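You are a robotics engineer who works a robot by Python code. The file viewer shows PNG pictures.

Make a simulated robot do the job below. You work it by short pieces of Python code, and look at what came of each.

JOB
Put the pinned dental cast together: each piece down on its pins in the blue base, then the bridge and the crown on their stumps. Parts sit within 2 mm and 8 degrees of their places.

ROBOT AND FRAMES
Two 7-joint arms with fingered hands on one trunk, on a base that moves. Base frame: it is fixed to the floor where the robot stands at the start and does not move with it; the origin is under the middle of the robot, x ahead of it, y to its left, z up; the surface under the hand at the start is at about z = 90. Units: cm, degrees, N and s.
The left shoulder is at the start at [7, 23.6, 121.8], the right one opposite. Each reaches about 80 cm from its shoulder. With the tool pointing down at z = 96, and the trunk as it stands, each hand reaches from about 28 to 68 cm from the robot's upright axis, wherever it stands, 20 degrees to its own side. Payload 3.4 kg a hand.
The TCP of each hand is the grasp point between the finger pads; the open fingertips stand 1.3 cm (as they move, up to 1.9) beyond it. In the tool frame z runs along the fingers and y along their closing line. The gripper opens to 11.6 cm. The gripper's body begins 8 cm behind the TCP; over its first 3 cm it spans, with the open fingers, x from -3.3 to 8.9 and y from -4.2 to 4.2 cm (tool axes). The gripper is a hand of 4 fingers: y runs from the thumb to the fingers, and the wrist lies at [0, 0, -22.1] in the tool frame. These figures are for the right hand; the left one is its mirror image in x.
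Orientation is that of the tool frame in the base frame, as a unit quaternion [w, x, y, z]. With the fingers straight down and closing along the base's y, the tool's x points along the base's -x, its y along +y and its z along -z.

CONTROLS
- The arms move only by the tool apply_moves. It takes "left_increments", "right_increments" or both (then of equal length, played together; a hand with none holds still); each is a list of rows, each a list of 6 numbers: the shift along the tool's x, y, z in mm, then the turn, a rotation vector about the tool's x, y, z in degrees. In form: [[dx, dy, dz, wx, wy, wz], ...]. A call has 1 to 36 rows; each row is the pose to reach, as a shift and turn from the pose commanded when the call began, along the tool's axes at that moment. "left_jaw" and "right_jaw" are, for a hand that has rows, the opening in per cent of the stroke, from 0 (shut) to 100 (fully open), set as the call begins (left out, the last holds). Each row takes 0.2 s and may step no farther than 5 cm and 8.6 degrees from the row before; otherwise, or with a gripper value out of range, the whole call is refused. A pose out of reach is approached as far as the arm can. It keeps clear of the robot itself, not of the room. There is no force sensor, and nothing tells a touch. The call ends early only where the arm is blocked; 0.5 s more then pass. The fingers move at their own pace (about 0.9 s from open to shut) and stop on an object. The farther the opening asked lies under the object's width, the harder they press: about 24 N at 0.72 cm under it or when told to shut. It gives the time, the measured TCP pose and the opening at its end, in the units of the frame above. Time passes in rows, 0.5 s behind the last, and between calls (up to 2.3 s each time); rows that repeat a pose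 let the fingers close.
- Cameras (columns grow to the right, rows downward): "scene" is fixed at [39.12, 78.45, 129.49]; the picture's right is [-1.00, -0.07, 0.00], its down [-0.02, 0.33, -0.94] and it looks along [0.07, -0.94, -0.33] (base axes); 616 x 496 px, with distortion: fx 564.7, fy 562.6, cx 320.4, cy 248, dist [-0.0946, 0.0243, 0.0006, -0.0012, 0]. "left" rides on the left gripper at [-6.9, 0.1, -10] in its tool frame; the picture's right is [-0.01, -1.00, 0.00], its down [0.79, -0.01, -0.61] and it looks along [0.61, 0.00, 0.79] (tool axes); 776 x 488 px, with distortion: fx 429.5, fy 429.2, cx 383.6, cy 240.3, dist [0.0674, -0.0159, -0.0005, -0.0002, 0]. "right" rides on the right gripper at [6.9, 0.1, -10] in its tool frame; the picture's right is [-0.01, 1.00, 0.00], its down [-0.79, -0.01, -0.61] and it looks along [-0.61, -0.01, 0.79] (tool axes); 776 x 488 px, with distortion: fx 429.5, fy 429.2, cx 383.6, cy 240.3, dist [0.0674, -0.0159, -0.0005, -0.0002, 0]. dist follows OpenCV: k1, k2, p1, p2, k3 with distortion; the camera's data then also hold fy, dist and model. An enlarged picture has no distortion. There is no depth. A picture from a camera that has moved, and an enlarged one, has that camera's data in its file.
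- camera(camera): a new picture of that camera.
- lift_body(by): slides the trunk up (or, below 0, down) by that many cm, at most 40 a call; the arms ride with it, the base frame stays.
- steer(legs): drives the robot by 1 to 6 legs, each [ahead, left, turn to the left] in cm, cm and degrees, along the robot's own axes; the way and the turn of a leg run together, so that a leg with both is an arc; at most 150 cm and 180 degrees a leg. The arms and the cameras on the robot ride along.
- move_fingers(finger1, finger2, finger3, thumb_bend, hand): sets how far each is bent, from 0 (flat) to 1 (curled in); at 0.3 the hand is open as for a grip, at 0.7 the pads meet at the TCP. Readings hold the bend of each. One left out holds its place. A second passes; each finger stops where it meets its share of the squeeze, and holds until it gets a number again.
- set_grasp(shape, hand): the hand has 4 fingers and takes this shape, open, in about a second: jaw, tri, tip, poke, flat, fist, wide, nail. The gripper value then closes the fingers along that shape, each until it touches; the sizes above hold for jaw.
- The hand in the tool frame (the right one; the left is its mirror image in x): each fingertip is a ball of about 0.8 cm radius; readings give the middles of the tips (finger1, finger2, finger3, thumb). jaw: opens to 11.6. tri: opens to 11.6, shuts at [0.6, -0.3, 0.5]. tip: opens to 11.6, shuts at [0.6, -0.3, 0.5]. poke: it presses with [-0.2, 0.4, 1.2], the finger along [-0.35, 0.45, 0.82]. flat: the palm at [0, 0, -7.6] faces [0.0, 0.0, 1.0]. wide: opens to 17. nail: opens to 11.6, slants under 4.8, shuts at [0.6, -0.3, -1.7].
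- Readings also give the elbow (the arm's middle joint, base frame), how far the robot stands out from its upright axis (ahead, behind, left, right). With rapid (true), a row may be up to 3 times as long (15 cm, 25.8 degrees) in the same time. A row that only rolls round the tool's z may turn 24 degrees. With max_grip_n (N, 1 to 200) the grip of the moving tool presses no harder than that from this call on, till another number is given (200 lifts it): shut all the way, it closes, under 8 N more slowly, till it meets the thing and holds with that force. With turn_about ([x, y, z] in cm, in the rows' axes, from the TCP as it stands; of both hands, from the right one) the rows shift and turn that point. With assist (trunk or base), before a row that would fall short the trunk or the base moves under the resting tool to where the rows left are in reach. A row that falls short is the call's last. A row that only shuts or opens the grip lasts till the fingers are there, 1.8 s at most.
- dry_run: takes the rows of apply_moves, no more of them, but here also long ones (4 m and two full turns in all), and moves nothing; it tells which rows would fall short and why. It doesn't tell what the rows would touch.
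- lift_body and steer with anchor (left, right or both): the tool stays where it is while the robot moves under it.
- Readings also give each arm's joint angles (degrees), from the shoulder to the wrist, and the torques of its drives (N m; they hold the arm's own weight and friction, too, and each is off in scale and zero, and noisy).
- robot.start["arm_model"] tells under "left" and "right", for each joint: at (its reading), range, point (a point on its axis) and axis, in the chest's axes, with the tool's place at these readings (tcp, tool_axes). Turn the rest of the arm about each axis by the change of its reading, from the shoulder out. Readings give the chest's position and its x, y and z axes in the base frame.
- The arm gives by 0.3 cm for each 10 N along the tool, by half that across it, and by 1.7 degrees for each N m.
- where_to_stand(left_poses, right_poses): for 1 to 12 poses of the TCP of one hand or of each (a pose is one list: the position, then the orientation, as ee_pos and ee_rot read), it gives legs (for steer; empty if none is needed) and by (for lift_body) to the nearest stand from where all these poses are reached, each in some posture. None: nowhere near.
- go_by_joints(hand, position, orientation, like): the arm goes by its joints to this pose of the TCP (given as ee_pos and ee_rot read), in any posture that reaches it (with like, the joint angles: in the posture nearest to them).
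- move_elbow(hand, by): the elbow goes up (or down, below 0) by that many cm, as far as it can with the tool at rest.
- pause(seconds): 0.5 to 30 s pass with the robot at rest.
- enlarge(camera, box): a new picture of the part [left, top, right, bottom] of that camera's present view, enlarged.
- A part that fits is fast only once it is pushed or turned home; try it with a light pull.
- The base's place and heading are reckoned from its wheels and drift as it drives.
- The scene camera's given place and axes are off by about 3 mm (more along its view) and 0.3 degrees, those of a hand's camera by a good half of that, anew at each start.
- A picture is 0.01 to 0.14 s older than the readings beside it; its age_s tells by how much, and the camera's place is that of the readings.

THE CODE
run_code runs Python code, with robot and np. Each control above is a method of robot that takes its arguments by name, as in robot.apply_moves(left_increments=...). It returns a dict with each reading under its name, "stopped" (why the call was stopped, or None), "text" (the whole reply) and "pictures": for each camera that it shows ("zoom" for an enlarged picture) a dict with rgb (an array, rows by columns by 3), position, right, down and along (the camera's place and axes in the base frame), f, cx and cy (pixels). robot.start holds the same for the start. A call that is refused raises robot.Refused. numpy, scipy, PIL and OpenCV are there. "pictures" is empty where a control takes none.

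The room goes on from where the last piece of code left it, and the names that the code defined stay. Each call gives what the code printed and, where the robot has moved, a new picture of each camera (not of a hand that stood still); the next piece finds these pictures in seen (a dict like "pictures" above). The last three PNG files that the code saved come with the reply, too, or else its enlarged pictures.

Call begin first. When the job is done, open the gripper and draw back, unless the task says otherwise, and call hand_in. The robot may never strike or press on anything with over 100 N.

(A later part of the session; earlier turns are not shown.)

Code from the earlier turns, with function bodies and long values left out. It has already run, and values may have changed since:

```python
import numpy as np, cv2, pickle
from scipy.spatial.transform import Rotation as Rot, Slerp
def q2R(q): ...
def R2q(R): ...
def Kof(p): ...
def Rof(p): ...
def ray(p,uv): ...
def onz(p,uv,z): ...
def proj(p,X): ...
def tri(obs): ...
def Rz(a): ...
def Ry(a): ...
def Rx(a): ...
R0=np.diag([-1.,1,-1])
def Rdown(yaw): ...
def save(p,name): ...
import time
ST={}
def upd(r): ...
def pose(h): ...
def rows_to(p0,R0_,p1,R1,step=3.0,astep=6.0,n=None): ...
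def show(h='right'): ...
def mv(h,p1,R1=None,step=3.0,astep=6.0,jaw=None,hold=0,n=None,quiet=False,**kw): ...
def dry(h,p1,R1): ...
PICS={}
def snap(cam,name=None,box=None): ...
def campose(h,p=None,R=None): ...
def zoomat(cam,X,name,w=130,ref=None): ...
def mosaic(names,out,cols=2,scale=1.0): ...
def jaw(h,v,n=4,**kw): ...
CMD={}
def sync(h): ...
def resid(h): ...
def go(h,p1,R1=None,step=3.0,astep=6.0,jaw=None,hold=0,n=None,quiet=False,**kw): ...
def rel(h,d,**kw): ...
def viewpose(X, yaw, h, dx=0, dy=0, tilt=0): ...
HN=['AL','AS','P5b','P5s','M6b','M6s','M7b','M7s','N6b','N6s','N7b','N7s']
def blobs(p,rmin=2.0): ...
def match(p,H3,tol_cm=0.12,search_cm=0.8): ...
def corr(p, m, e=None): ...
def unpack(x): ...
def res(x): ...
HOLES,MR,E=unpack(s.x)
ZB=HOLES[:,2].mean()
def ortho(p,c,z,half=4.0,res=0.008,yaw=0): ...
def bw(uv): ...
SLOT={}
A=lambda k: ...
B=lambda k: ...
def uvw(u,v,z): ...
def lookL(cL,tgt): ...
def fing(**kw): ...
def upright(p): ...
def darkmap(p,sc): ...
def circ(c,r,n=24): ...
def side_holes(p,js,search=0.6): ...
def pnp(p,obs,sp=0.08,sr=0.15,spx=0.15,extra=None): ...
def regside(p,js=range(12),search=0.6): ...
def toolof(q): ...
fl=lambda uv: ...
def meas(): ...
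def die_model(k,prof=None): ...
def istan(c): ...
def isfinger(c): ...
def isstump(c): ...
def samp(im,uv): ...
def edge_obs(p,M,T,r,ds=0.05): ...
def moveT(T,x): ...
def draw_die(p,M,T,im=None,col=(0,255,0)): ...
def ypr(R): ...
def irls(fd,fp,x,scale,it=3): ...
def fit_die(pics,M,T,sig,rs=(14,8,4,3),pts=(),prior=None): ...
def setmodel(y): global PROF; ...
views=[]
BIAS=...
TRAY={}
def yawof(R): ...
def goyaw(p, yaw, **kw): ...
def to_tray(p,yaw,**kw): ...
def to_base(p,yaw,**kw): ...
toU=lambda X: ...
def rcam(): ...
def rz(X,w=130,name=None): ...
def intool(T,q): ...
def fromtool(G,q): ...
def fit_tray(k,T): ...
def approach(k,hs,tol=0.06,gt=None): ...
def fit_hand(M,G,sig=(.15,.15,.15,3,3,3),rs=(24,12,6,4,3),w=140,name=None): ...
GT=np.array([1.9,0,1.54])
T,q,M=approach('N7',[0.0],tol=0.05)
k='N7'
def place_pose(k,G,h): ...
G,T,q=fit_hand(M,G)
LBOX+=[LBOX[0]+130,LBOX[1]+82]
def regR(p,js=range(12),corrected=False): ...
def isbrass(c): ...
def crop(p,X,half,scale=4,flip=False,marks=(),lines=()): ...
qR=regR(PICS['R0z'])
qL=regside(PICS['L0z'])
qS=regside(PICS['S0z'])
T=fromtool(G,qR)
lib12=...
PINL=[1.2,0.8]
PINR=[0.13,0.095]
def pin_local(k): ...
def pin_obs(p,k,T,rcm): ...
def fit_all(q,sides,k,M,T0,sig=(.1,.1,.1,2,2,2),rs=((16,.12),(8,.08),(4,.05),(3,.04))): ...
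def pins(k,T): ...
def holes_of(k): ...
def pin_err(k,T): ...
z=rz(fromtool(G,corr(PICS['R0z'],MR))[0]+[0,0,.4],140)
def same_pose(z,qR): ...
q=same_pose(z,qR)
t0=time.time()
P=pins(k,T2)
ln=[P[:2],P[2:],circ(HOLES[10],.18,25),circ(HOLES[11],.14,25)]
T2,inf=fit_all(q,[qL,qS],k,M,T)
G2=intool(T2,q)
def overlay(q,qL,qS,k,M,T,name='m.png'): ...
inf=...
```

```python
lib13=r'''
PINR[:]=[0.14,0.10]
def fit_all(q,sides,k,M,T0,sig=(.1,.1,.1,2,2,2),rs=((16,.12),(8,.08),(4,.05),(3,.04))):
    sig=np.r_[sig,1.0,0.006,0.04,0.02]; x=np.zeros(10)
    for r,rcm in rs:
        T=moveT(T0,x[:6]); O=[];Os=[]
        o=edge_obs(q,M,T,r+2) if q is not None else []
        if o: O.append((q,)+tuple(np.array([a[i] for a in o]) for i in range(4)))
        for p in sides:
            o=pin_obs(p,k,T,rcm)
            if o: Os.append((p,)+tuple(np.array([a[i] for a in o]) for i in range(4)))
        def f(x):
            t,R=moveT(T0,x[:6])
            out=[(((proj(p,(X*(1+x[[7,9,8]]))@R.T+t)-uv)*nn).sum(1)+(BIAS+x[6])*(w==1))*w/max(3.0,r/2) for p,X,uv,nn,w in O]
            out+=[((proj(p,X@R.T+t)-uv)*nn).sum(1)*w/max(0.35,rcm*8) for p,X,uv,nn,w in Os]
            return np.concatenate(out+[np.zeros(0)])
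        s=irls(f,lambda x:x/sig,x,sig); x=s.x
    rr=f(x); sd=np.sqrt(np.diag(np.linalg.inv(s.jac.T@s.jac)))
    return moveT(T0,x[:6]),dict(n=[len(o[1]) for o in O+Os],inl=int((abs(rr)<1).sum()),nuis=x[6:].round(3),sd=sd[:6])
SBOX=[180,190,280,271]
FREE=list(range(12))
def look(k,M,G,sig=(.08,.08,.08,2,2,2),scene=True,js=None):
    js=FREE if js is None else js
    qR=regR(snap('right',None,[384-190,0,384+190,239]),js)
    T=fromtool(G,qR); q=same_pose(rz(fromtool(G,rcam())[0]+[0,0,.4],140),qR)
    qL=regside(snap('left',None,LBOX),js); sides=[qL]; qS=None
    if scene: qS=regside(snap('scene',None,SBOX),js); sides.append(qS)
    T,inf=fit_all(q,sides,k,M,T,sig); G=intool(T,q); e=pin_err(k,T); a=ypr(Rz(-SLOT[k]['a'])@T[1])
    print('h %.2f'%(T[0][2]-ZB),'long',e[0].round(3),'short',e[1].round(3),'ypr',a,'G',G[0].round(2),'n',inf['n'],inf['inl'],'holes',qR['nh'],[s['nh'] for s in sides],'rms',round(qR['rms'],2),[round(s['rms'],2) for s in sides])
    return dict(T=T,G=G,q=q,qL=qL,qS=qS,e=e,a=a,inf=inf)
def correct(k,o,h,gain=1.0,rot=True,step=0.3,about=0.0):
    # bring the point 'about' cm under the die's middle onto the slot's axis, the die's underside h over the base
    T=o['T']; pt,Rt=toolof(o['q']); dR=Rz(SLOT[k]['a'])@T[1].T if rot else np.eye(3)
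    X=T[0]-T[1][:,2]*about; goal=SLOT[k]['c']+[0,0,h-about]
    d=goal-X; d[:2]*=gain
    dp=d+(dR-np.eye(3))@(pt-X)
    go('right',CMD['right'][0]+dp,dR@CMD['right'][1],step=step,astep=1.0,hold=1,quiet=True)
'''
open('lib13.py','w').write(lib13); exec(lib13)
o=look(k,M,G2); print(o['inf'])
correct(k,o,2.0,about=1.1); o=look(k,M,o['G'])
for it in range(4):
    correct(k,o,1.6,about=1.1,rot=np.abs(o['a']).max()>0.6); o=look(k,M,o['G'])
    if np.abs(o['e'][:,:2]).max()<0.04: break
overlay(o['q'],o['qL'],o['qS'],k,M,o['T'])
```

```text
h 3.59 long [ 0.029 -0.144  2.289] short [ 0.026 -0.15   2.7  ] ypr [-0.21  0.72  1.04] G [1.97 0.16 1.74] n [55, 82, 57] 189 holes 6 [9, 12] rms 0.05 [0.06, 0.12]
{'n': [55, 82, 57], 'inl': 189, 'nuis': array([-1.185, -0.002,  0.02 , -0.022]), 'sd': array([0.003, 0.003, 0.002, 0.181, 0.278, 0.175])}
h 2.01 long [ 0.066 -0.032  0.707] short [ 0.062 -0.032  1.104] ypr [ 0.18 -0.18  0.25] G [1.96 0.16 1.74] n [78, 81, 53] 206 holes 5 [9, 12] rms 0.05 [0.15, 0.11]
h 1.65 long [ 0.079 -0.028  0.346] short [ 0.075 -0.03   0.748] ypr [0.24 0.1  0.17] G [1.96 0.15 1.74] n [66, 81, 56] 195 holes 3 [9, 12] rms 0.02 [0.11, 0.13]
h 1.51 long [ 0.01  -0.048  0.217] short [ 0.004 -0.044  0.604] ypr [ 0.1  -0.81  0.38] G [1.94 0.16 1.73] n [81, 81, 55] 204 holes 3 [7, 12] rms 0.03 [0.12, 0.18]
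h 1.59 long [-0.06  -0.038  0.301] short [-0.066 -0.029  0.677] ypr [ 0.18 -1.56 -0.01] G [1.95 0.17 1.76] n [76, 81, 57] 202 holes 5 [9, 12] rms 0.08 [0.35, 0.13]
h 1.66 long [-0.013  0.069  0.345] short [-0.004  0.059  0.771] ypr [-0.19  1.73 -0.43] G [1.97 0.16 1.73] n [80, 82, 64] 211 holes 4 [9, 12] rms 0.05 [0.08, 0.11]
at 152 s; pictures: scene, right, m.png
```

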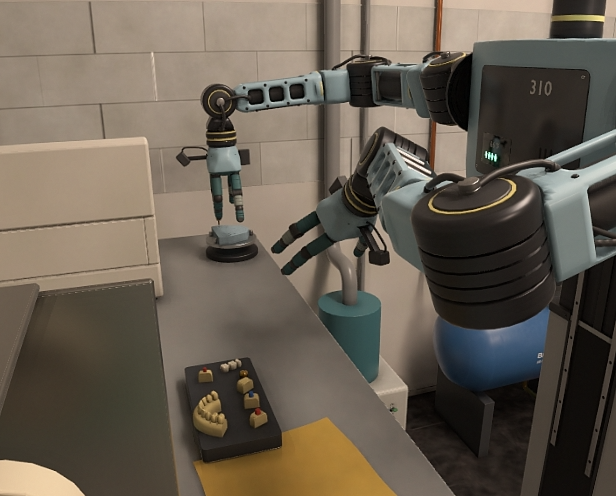

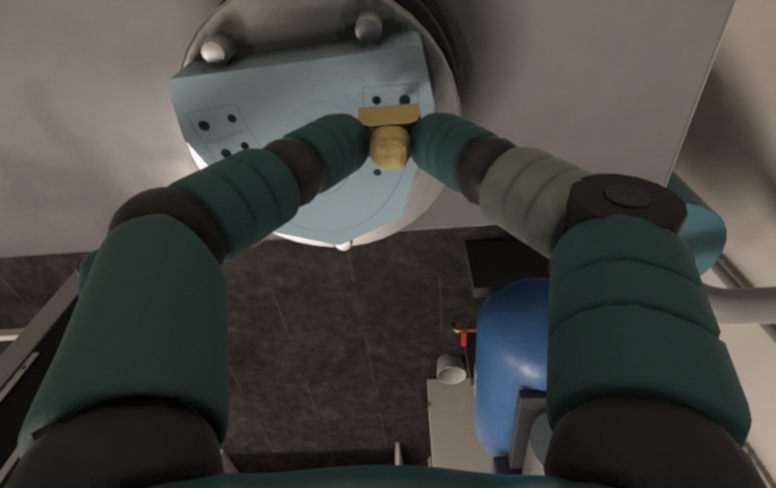

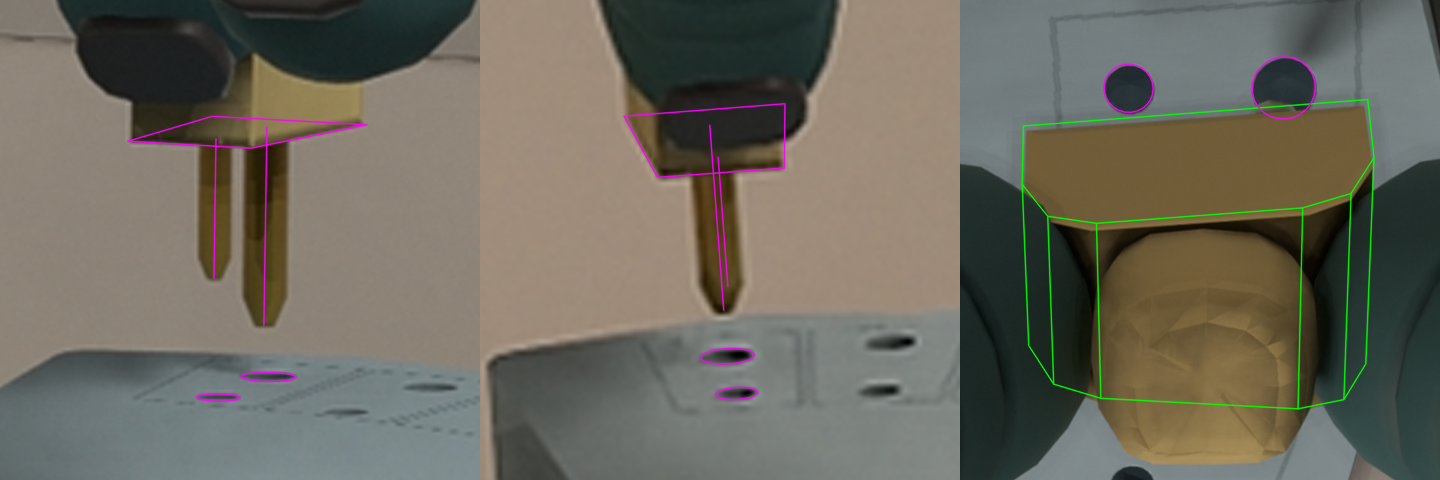

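```python
Gf=(np.array([1.96,0.157,1.74]),R0@Rot.from_euler('ZYX',[89.6,0.6,0.9],degrees=True).as_matrix())
print(ypr(R0@o['G'][1]))
SG=(.04,.04,.04,.4,.4,.4)
o=look(k,M,Gf,SG)
correct(k,o,1.55,about=1.1,rot=True); o=look(k,M,Gf,SG)
for it in range(6):
    if np.linalg.norm(o['e'][0,:2])<0.04 and o['e'][0,2]<0.22: break
    correct(k,o,1.47,about=1.1,rot=False,gain=0.7); o=look(k,M,Gf,SG)
overlay(o['q'],o['qL'],o['qS'],k,M,o['T'])
```

```text
[89.95  0.31  0.97]
h 1.66 long [-0.014  0.07   0.344] short [-0.004  0.06   0.772] ypr [-0.25  1.8  -0.44] G [1.97 0.16 1.73] n [78, 82, 64] 209 holes 4 [9, 12] rms 0.05 [0.08, 0.12]
h 1.49 long [ 0.016 -0.012  0.187] short [ 0.016 -0.012  0.586] ypr [ 0.06 -0.09 -0.1 ] G [1.94 0.16 1.75] n [78, 81, 56] 187 holes 2 [9, 12] rms 0.01 [0.34, 0.18]
at 153 s; pictures: scene, m.png
```

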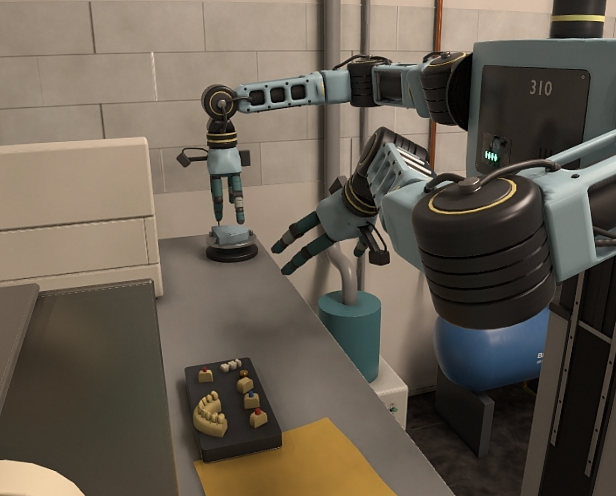

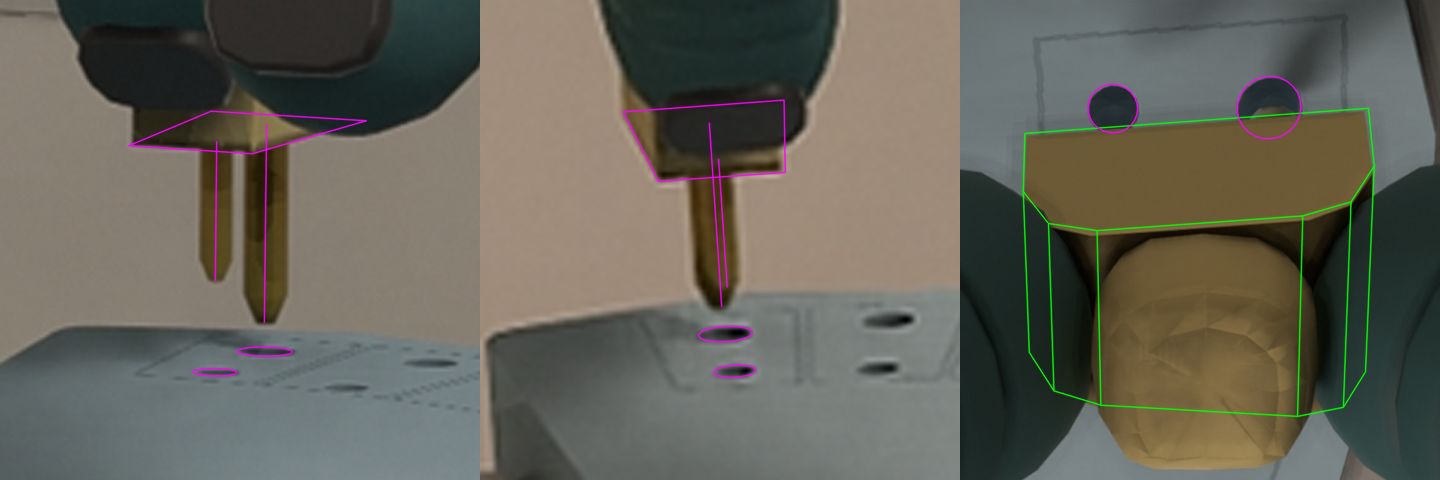

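```python
rel('right',[0,0,-0.42],step=0.15,hold=1,quiet=True); o=look(k,M,Gf,(.06,.06,.06,1,1,1))
overlay(o['q'],o['qL'],o['qS'],k,M,o['T'],'m0.png')
if np.abs(o['e'][:,:2]).max()<0.07 and abs(o['G'][0][2]-1.74)<0.08:
    correct(k,o,0.65,rot=False,gain=0.5,step=0.15,about=0.8); o=look(k,M,o['G'],(.06,.06,.06,1,1,1))
    overlay(o['q'],o['qL'],o['qS'],k,M,o['T'],'m1.png')
```

```text
h 1.12 long [ 0.053 -0.042 -0.161] short [ 0.049 -0.034  0.203] ypr [ 0.22 -2.34 -0.4 ] G [1.93 0.18 1.75] n [74, 77, 56] 191 holes 2 [10, 11] rms 0.01 [0.3, 0.12]
h 0.57 long [ 0.022 -0.017 -0.711] short [ 0.016 -0.019 -0.346] ypr [ 0.48 -2.24 -0.7 ] G [1.92 0.19 1.77] n [79, 35, 23] 114 holes 2 [9, 11] rms 0.01 [0.51, 0.25]
at 155 s; pictures: scene, right, m0.png, m1.png
```

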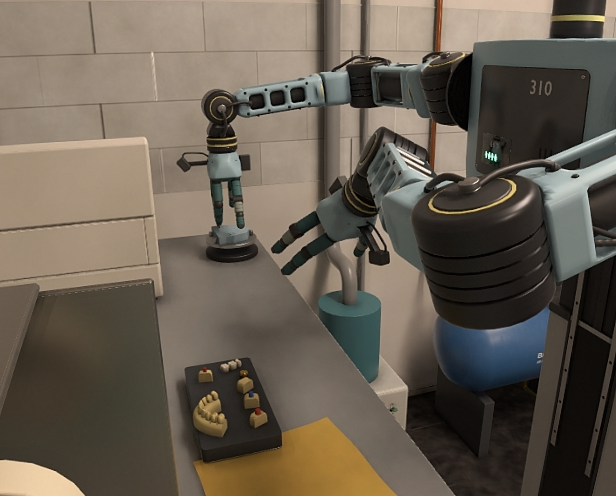

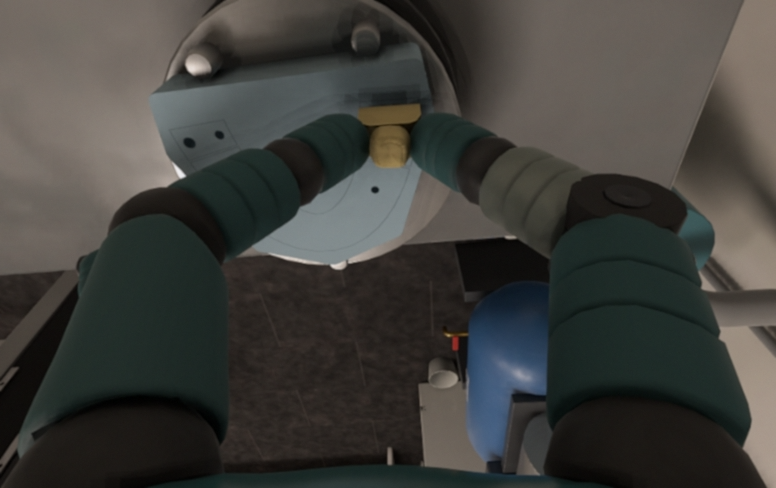

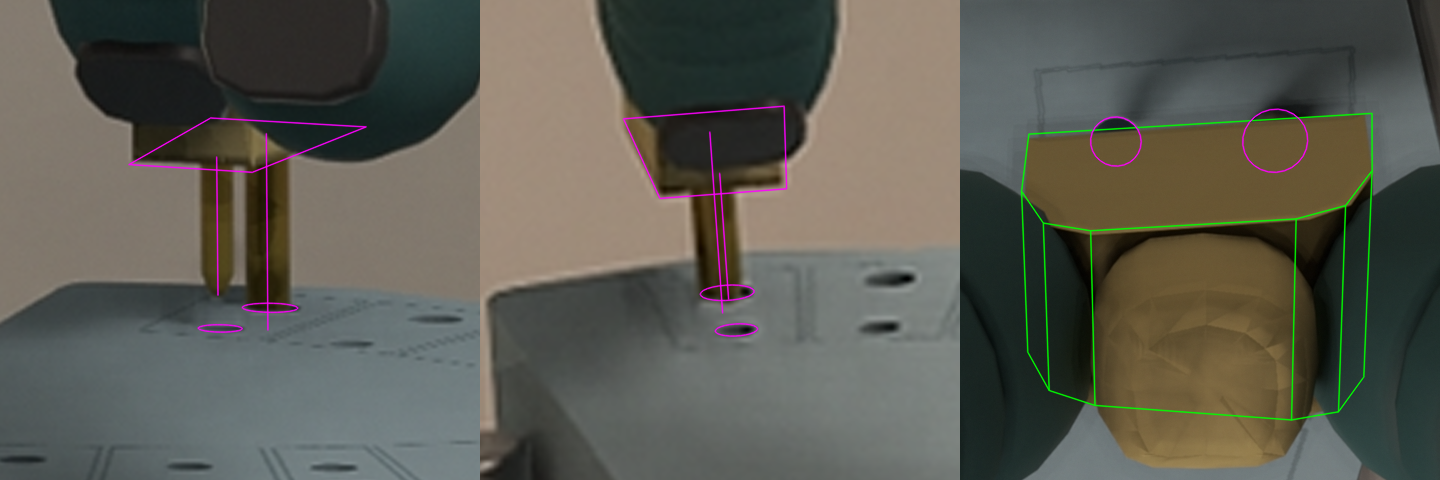

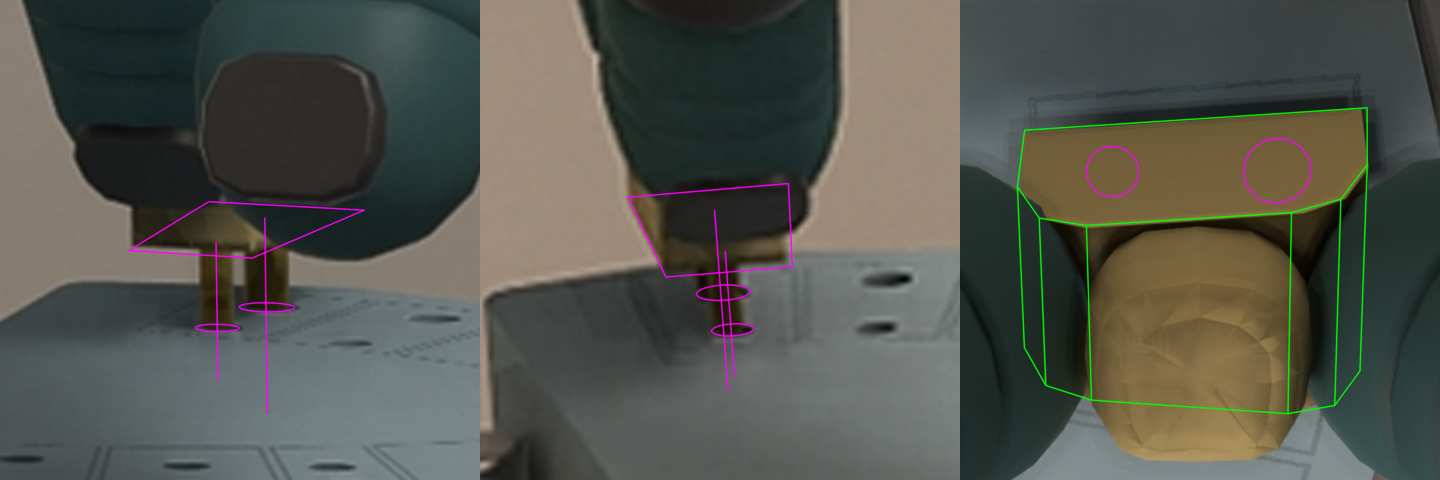

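```python
def sideviews(X,name='m.png',ims=None,half=70):
    qL=regside(snap('left',None,LBOX),FREE); qS=regside(snap('scene',None,SBOX),FREE); q=rz(X,140)
    r=[crop(qL,X,half,240/half,True),crop(qS,X,half*0.6,400/half),q['rgb'][:480,150:630]]
    if ims is None: mosaic(r,name,cols=3)
    else: ims+=r
ims=[]
for dz in (0.35,0.25,0.15):
    rel('right',[0,0,-dz],step=0.12,hold=1,quiet=True); print(pose('right')[0],resid('right')[0],ST['right_fingertips'],ST['right_joint torques'])
    G,T,q=fit_hand(M,o['G'],sig=(.06,.06,.1,1,1,1)); sideviews(SLOT[k]['c']+[0,0,0.5],ims=ims)
mosaic(ims,'m.png',cols=3)
```

```text
[ 66.84 -31.25  97.5 ] [ 0.03  -0.171  0.14 ] [[1.88, 1.55, 0.46], [-1.91, 8.01, -0.2], [-1.93, -8.0, -0.2], [1.87, -1.15, 0.5]] [7.67, 4.47, 5.51, -0.28, 0.03, -0.03, -0.05]
in hand [1.914 0.17  1.834] ypr [89.75 -0.07  0.72] 68 82 0.1
[ 66.81 -31.25  97.09] [ 0.    -0.171 -0.02 ] [[1.88, 1.55, 0.46], [-1.91, 8.01, -0.2], [-1.93, -8.0, -0.2], [1.87, -1.15, 0.5]] [7.43, 4.13, 5.03, -0.04, 0.1, -0.09, -0.09]
in hand [1.914 0.192 1.835] ypr [89.82 -0.93  0.71] 69 77 0.14
[ 66.79 -31.27  97.04] [-0.02  -0.191  0.08 ] [[1.88, 1.55, 0.46], [-1.91, 8.01, -0.2], [-1.93, -8.0, -0.2], [1.87, -1.15, 0.5]] [5.89, 5.07, 4.44, 0.0, 0.13, -0.03, -0.13]
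in hand [1.907 0.193 1.803] ypr [89.85 -0.21  0.85] 73 80 0.14
at 158 s; pictures: scene, right, m.png
```

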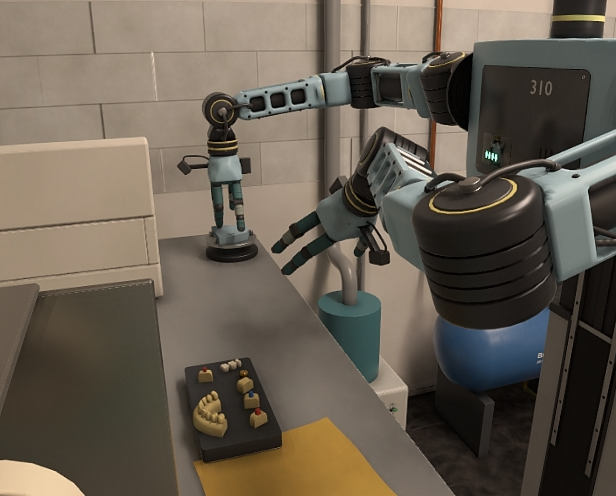

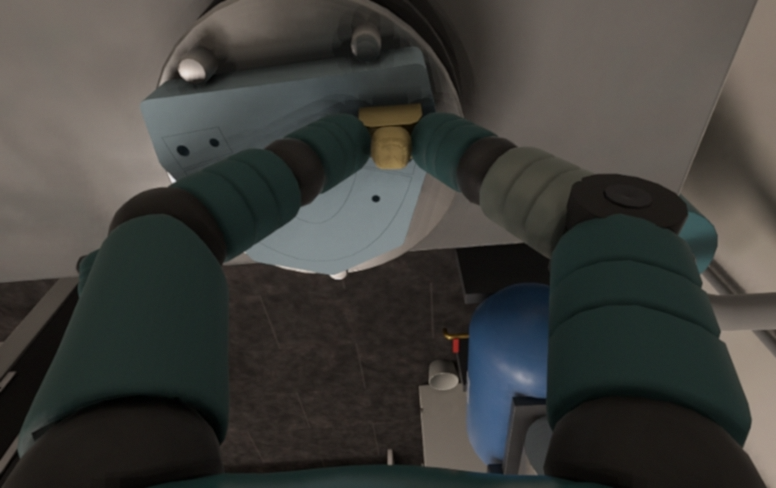

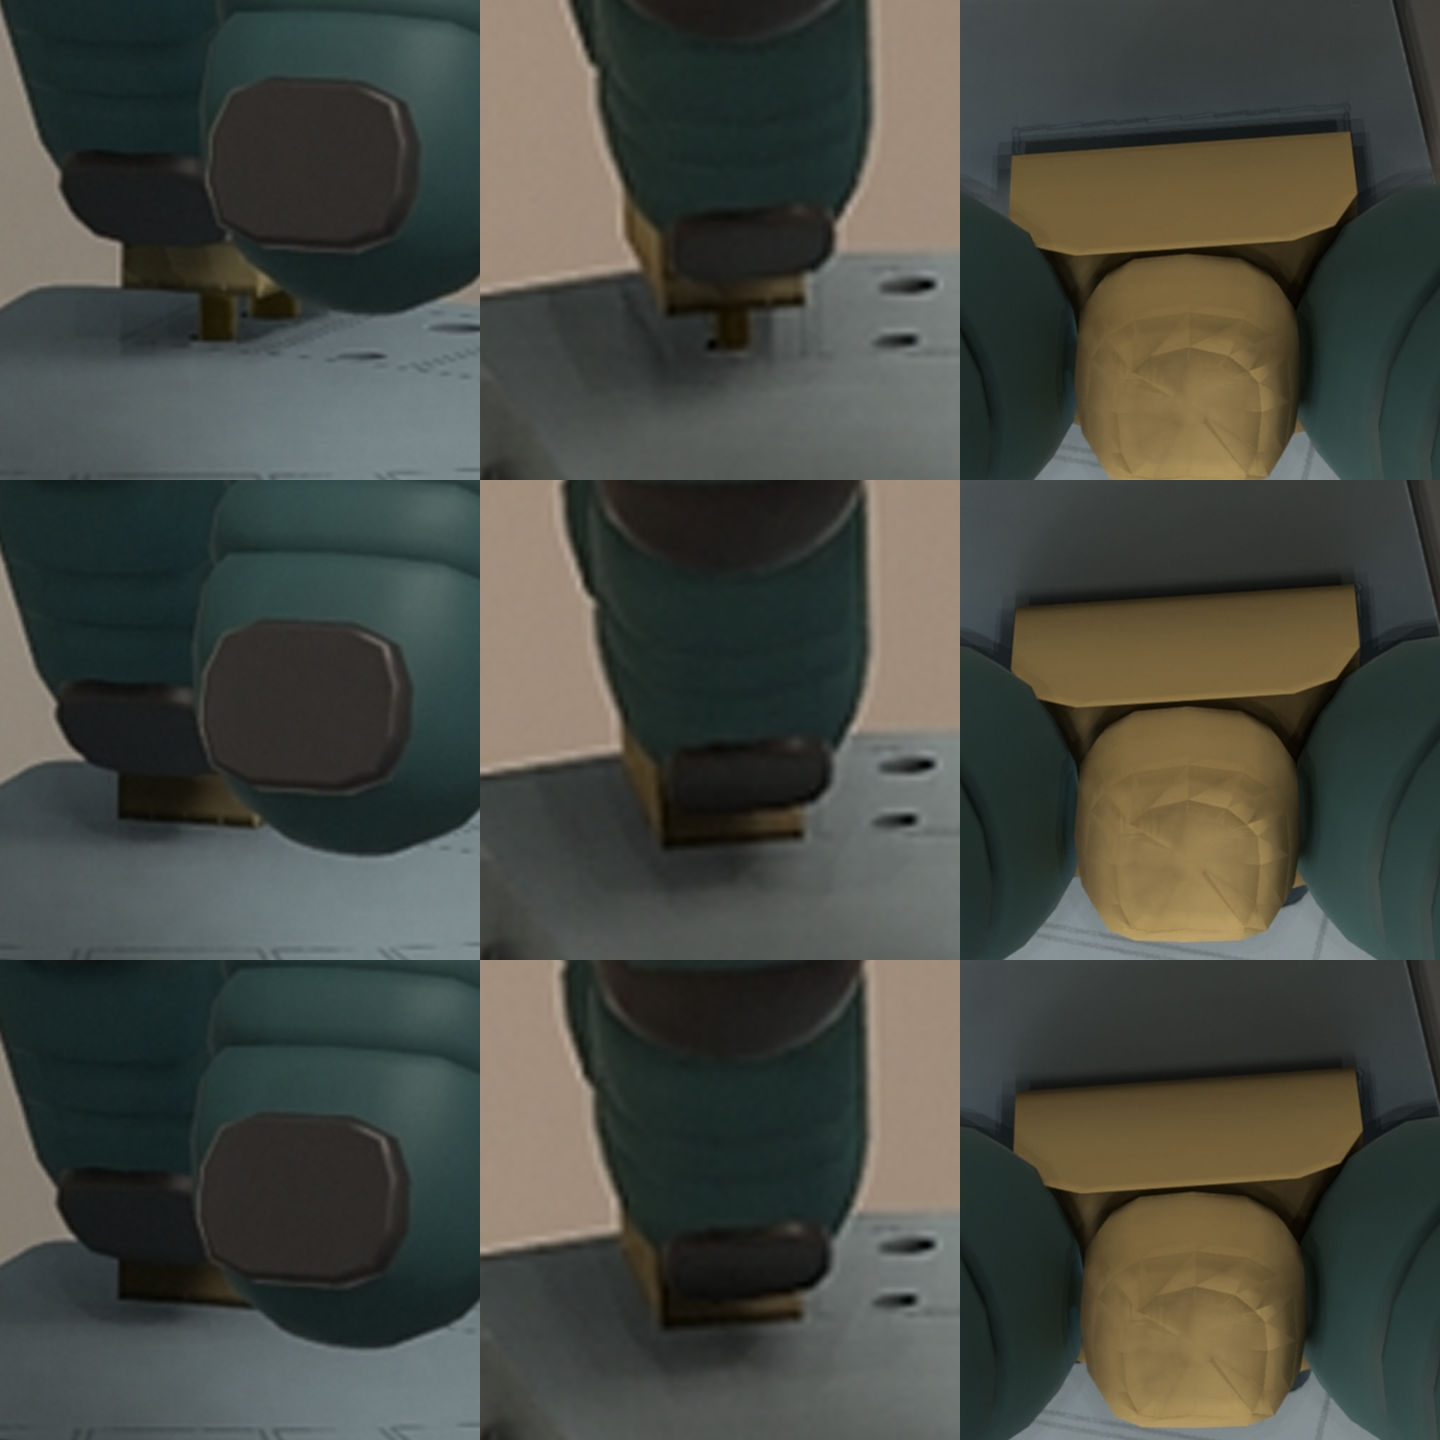

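```python
def release(b=0.615):
    fing(finger1=0.648,thumb_bend=0.66); fing(finger1=0.635,thumb_bend=0.64); fing(finger1=b,thumb_bend=b)
    rel('right',[0,0,3.0],step=0.5,quiet=True)
def check_seat(k):
    M=die_model(k); qR=regR(snap('right',None,[384-190,0,384+190,239]),FREE); q=same_pose(rz(SLOT[k]['c']+[0,0,.6],130),qR)
    T,inf=fit_die([q],M,(SLOT[k]['c'],Rz(SLOT[k]['a'])),[.1,.1,.005,.1,.1,2],rs=(16,8,4,3))
    print(k,'off',(T[0]-SLOT[k]['c']).round(3),ypr(Rz(-SLOT[k]['a'])@T[1]),inf['inl'],inf['n'],qR['js'],qR['e'])
    qL=regside(snap('left',None,LBOX),FREE); qS=regside(snap('scene',None,SBOX),FREE); T0=(SLOT[k]['c'],Rz(SLOT[k]['a']))
    fp=np.c_[SLOT[k]['fp'],np.zeros(4)]@T0[1].T+T0[0]; ln=[np.r_[fp,fp[:1]]]; X=SLOT[k]['c']+[0,0,.8]
    mosaic([crop(qL,X,80,3,True,lines=ln),crop(qS,X,48,5,lines=ln),draw_die(q,M,T0)[:480,150:630]],'m.png',cols=3)
rel('right',[0,0,0.08],quiet=True)
release()
FREE.remove(10); FREE.remove(11)
check_seat('N7')
```

```text
tips [[1.92, 1.6, 0.52], [-1.91, 8.01, -0.2], [-1.93, -8.0, -0.2], [1.83, -1.37, 0.46]] bend [0.64, 0.15, 0.15, 0.65] w 1.65
tips [[1.89, 1.81, 0.48], [-1.91, 8.01, -0.2], [-1.93, -8.0, -0.2], [1.89, -1.75, 0.46]] bend [0.63, 0.15, 0.15, 0.64] w 1.96
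tips [[1.91, 2.17, 0.54], [-1.91, 8.01, -0.2], [-1.93, -8.0, -0.2], [1.88, -2.12, 0.58]] bend [0.61, 0.15, 0.15, 0.61] w 2.66
N7 off [-0.036  0.008 -0.003] [ 0.28  0.03 -0.14] 67 125 ['AS', 'M7b', 'M7s'] [-0.01  -0.013  0.018  0.003  0.016  0.077]
at 163 s; pictures: scene, right, m.png
```

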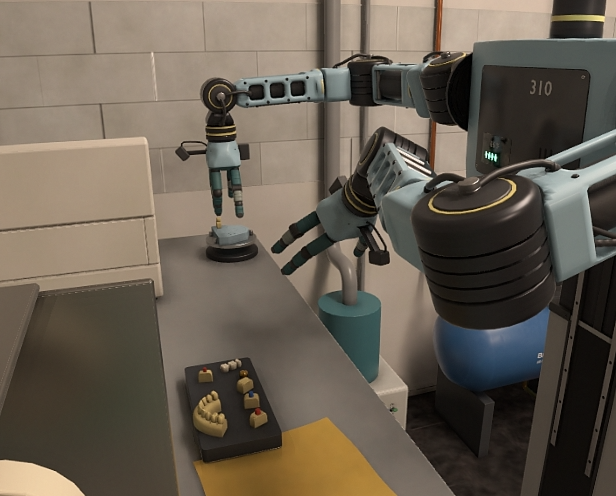

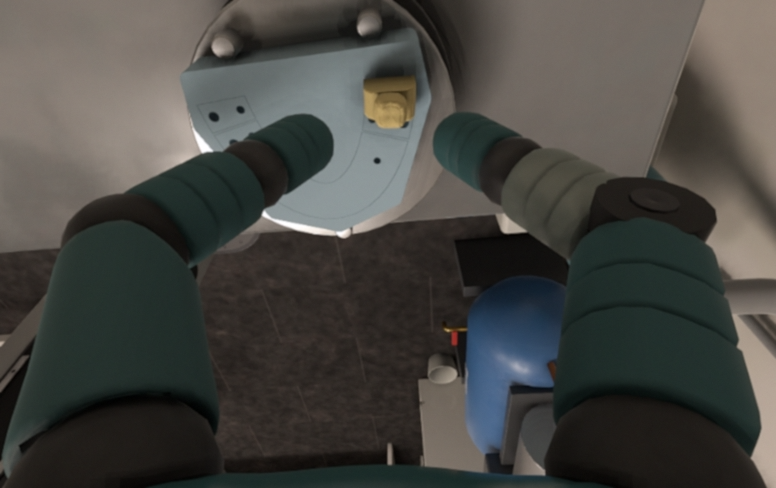

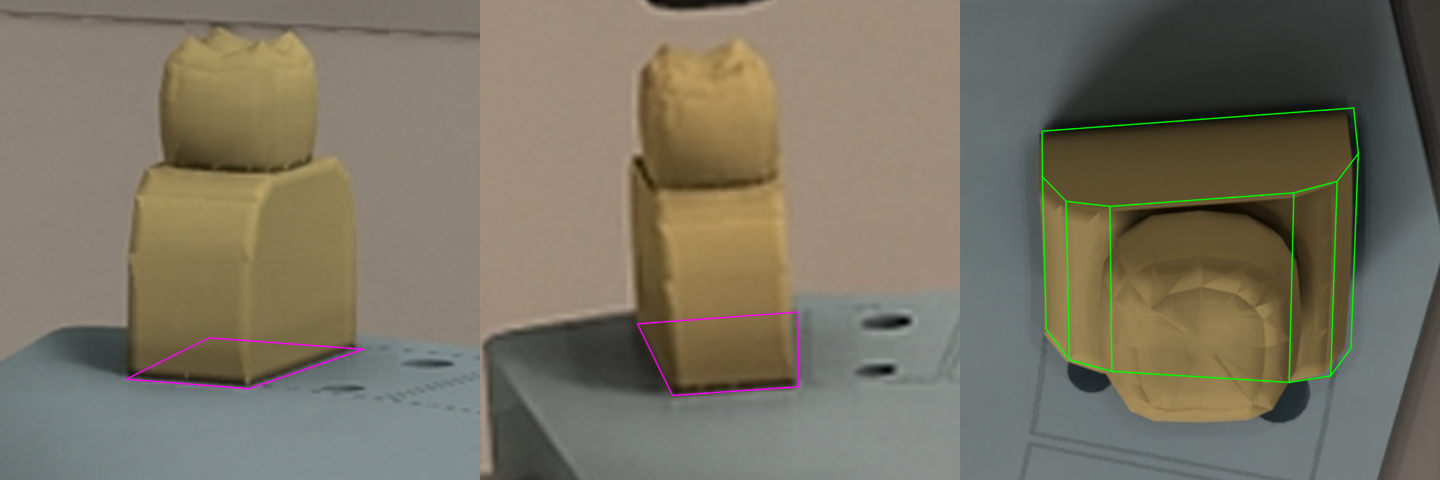

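```python
qR=regR(snap('right',None,[384-190,0,384+190,239]),FREE); q=same_pose(rz(SLOT['N7']['c']+[0,0,.6],130),qR)
qL=regside(snap('left',None,LBOX),FREE)
y=np.array([.973,.765,.815,1.175,.56,1.30,0.005,0.005]); T7=(SLOT['N7']['c']+[-0.03,0,0],Rz(SLOT['N7']['a']))
vs=[list(v) for v in views]+[['s','N7',q,T7],['s','N7',qL,T7]]
for it in range(3):
    setmodel(y); OO=[]
    for i,v in enumerate(vs):
        M=die_model(v[1])
        if i<10: v[3],inf=fit_die([v[2]],M,v[3],[.2,.2,.001,.01,.01,5],rs=(8,4))
        o=edge_obs(v[2],M,v[3],5 if i<11 else 3); X=np.array([a[0] for a in o]); Wt=np.zeros((len(X),16))
        for ii,xx in enumerate(X):
            for a,b,*_ in M['E']:
                e=M['V'][b]-M['V'][a]; s_=(xx-M['V'][a])@e/(e@e)
                if 0<=s_<=1 and np.linalg.norm(M['V'][a]+s_*e-xx)<1e-6: Wt[ii,a]=1-s_; Wt[ii,b]=s_; break
        OO.append((Wt,)+tuple(np.array([a[j] for a in o]) for j in(1,2,3)))
    def fd(x):
        setmodel(x[:8]); out=[]; Ms={kk:die_model(kk)['V'] for kk in SLOT}
        for i,(v,(Wt,uv,nn,w)) in enumerate(zip(vs,OO)):
            j=min(i,10); e=x[11+3*j:14+3*j]; t,R=moveT(v[3],np.array([e[0],e[1],x[9]*(i<10),0,0,e[2]]))
            out.append((((proj(v[2],Wt@Ms[v[1]]@R.T+t)-uv)*nn).sum(1)+(x[8] if i<10 else x[10] if i==10 else 0)*(w==1))*w/(0.7 if i<11 else 0.2))
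        return np.concatenate(out)
    s=irls(fd,lambda x:np.r_[x[6:8]/0.01,x[8]/1,x[10]/1,x[9]/0.1],np.r_[y,BIAS,0,0,np.zeros(33)],0.1)
    y=s.x[:8]; BIAS=s.x[8]; T7=moveT(T7,np.array([s.x[-3],s.x[-2],0,0,0,s.x[-1]])); vs[10][3]=vs[11][3]=T7
    for v in vs[:10]: v[3]=(v[3][0]+[0,0,s.x[9]],v[3][1])
    print(y,s.x[8:11],[len(o[0]) for o in OO[-2:]],np.median(abs(fd(s.x))),T7[0]-SLOT['N7']['c'])
setmodel(y); M=die_model('N7')
qq=dict(qL); qq['rgb']=draw_die(qL,M,T7)
mosaic([crop(qq,T7[0]+[0,0,.8],80,3,True),draw_die(q,M,T7)[:480,150:630]],'m.png')
```

```text
[0.975 0.757 0.824 1.14  0.587 1.282 0.016 0.01 ] [-0.58  -0.079 -1.905] [122, 131] 2.839205640936758 [-0.02   0.012  0.   ]
[0.975 0.749 0.824 1.136 0.577 1.275 0.019 0.013] [-0.621 -0.025 -1.744] [136, 133] 1.2298303694859458 [-0.013  0.018  0.   ]
[0.974 0.745 0.825 1.133 0.576 1.27  0.019 0.012] [-0.474 -0.011 -1.883] [136, 139] 0.8200056311614781 [-0.012  0.018  0.   ]
at 163 s; pictures: m.png
```

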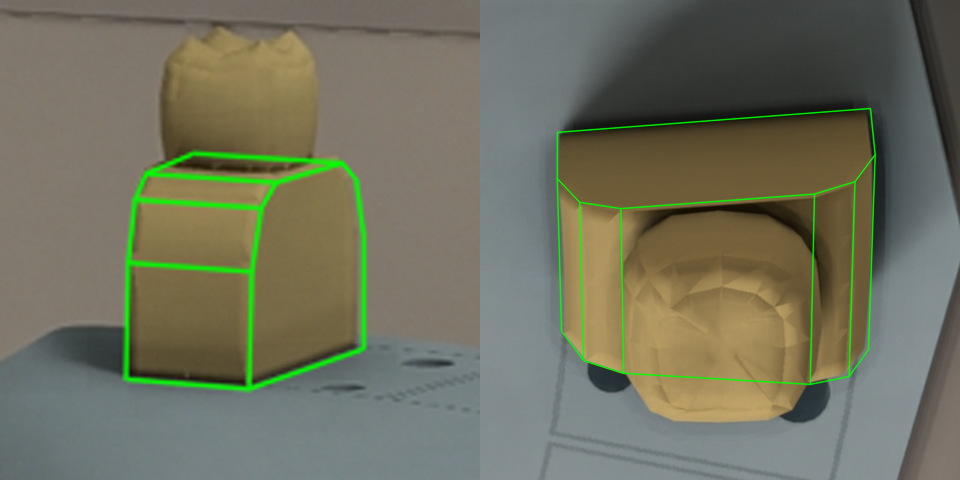

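```python
def hover_die(k,yaw):
    c,a=TRAY[k]; to_tray(c+[-0.1,0,2.5]-Rdown(yaw)@GT,yaw)
k='N6'; GT=np.array([1.9,0,1.54])
hover_die(k,102.8)
T,q,M=approach(k,[1.5,0.4,0.0],tol=0.05); G=intool(T,q); print(G[0])
save(draw_die(q,M,T),'fit.png'); z=zoomat('scene',T[0]+[0,0,1],'S0z',w=100)
```

```text
right cmd [50.748 27.91  95.99 ] ypr [102.8   0.    0. ] res [ 0.13 -0.13 -0.29] [-0.11  0.23 -0.05] w 2.67 J [77.7, 2.5, -85.2, 71.8, -103.0, 90.2, 78.8]
h 1.5 err [-0.12  0.11 -0.81] dyaw -0.4 die [51.12 26.09 91.89] 116 160 0.5
h 1.5 err [0.   0.06 0.11] dyaw -0.3 die [51.12 26.16 91.99] 105 149 0.52
h 1.5 err [ 0.01 -0.02 -0.03] dyaw -0.2 die [51.22 26.08 91.92] 109 153 0.52
h 0.4 err [ 0.01 -0.02 -1.14] dyaw -0.2 die [51.22 26.08 91.92] 118 152 0.41
h 0.4 err [ 0.15 -0.04 -0.2 ] dyaw -0.4 die [51.12 26.1  91.83] 100 158 0.69
h 0.4 err [-0.01 -0.03 -0.02] dyaw -0.7 die [51.2  26.07 92.01] 80 141 0.92
h 0.0 err [-0.01 -0.   -0.45] dyaw -0.5 die [51.19 26.1  91.98] 86 148 0.75
h 0.0 err [-0.07 -0.01 -0.03] dyaw -0.6 die [51.14 25.99 91.83] 95 151 0.62
h 0.0 err [-0.06 -0.01  0.07] dyaw -0.7 die [51.14 25.95 91.89] 83 147 0.85
h 0.0 err [ 0.03 -0.05  0.03] dyaw -0.7 die [51.13 25.98 92.01] 76 144 0.95
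[ 1.951 -0.018  1.509]
at 177 s; pictures: scene, right, fit.png, S0z.png
```

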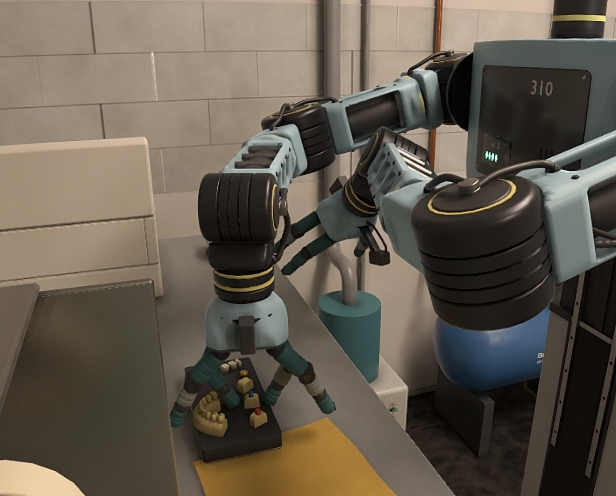

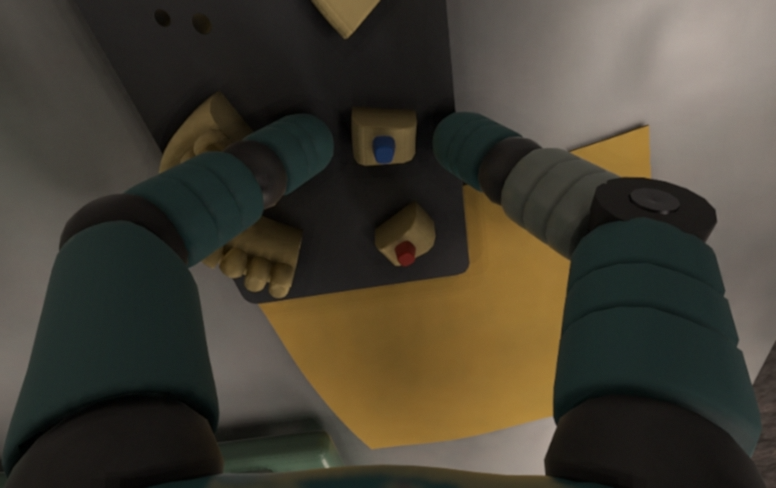

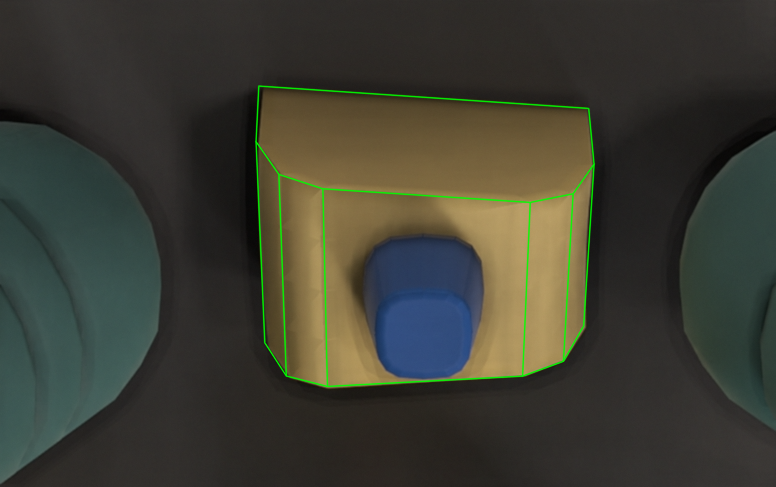

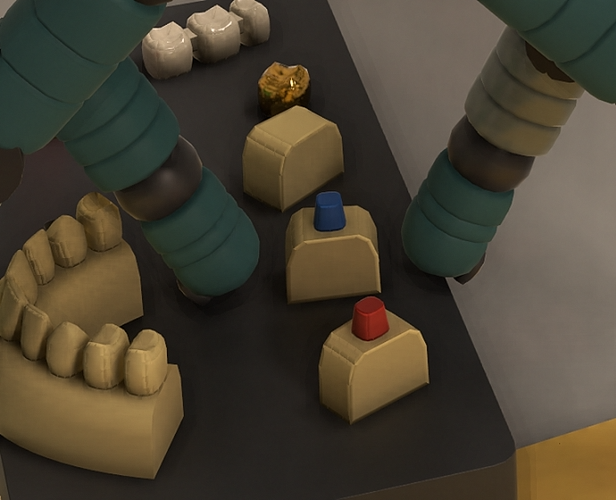

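```python
def grip_lift(M,G,bs=(0.64,0.652,0.664,0.671)):
    ims=[]
    for b in bs:
        fing(finger1=b,thumb_bend=b); G,T,q=fit_hand(M,G)
    ims.append(draw_die(q,M,T))
    rel('right',[0,0,0.4],step=0.15,quiet=True); G,T,q=fit_hand(M,G)
    rel('right',[0,0,1.1],step=0.25,quiet=True); G,T,q=fit_hand(M,G)
    rel('right',[0,0,2.0],step=0.5,quiet=True); G,T,q=fit_hand(M,G)
    ims.append(draw_die(q,M,T)); mosaic(ims,'m.png')
    zoomat('scene',T[0]+[0,0,-0.5],'S0z',w=100)
    return G
G=grip_lift(M,G)
```

```text
tips [[1.9, 1.67, 0.45], [-1.91, 8.01, -0.2], [-1.93, -8.0, -0.2], [1.88, -1.74, 0.37]] bend [0.64, 0.15, 0.15, 0.64] w 1.83
in hand [1.92  0.025 1.48 ] ypr [-89.91  -1.83  -0.35] 79 130 0.77
tips [[2.01, 1.47, 0.53], [-1.91, 8.01, -0.2], [-1.93, -8.0, -0.2], [1.91, -1.61, 0.4]] bend [0.64, 0.15, 0.15, 0.64] w 1.66
in hand [ 1.883 -0.01   1.547] ypr [-90.24  -0.9    0.11] 85 126 0.53
tips [[1.84, 1.51, 0.51], [-1.91, 8.01, -0.2], [-1.93, -8.0, -0.2], [1.86, -1.4, 0.46]] bend [0.65, 0.15, 0.15, 0.67] w 1.31
in hand [1.884 0.016 1.581] ypr [-90.41  -1.21   0.07] 74 96 0.43
tips [[1.86, 1.57, 0.58], [-1.91, 8.01, -0.2], [-1.93, -8.0, -0.2], [1.9, -1.27, 0.61]] bend [0.65, 0.15, 0.15, 0.69] w 1.25
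in hand [1.883 0.127 1.631] ypr [-90.35  -1.3    0.1 ] 75 96 0.43
in hand [1.905 0.103 1.715] ypr [-91.1   -5.69   0.93] 89 90 0.1
in hand [1.867 0.203 1.706] ypr [-90.36  -5.17   0.3 ] 11 14 0.29
in hand [2.04  0.301 1.779] ypr [-88.87  -5.16   1.98] 7 7 0.09
at 185 s; pictures: scene, right, m.png, S0z.png
```

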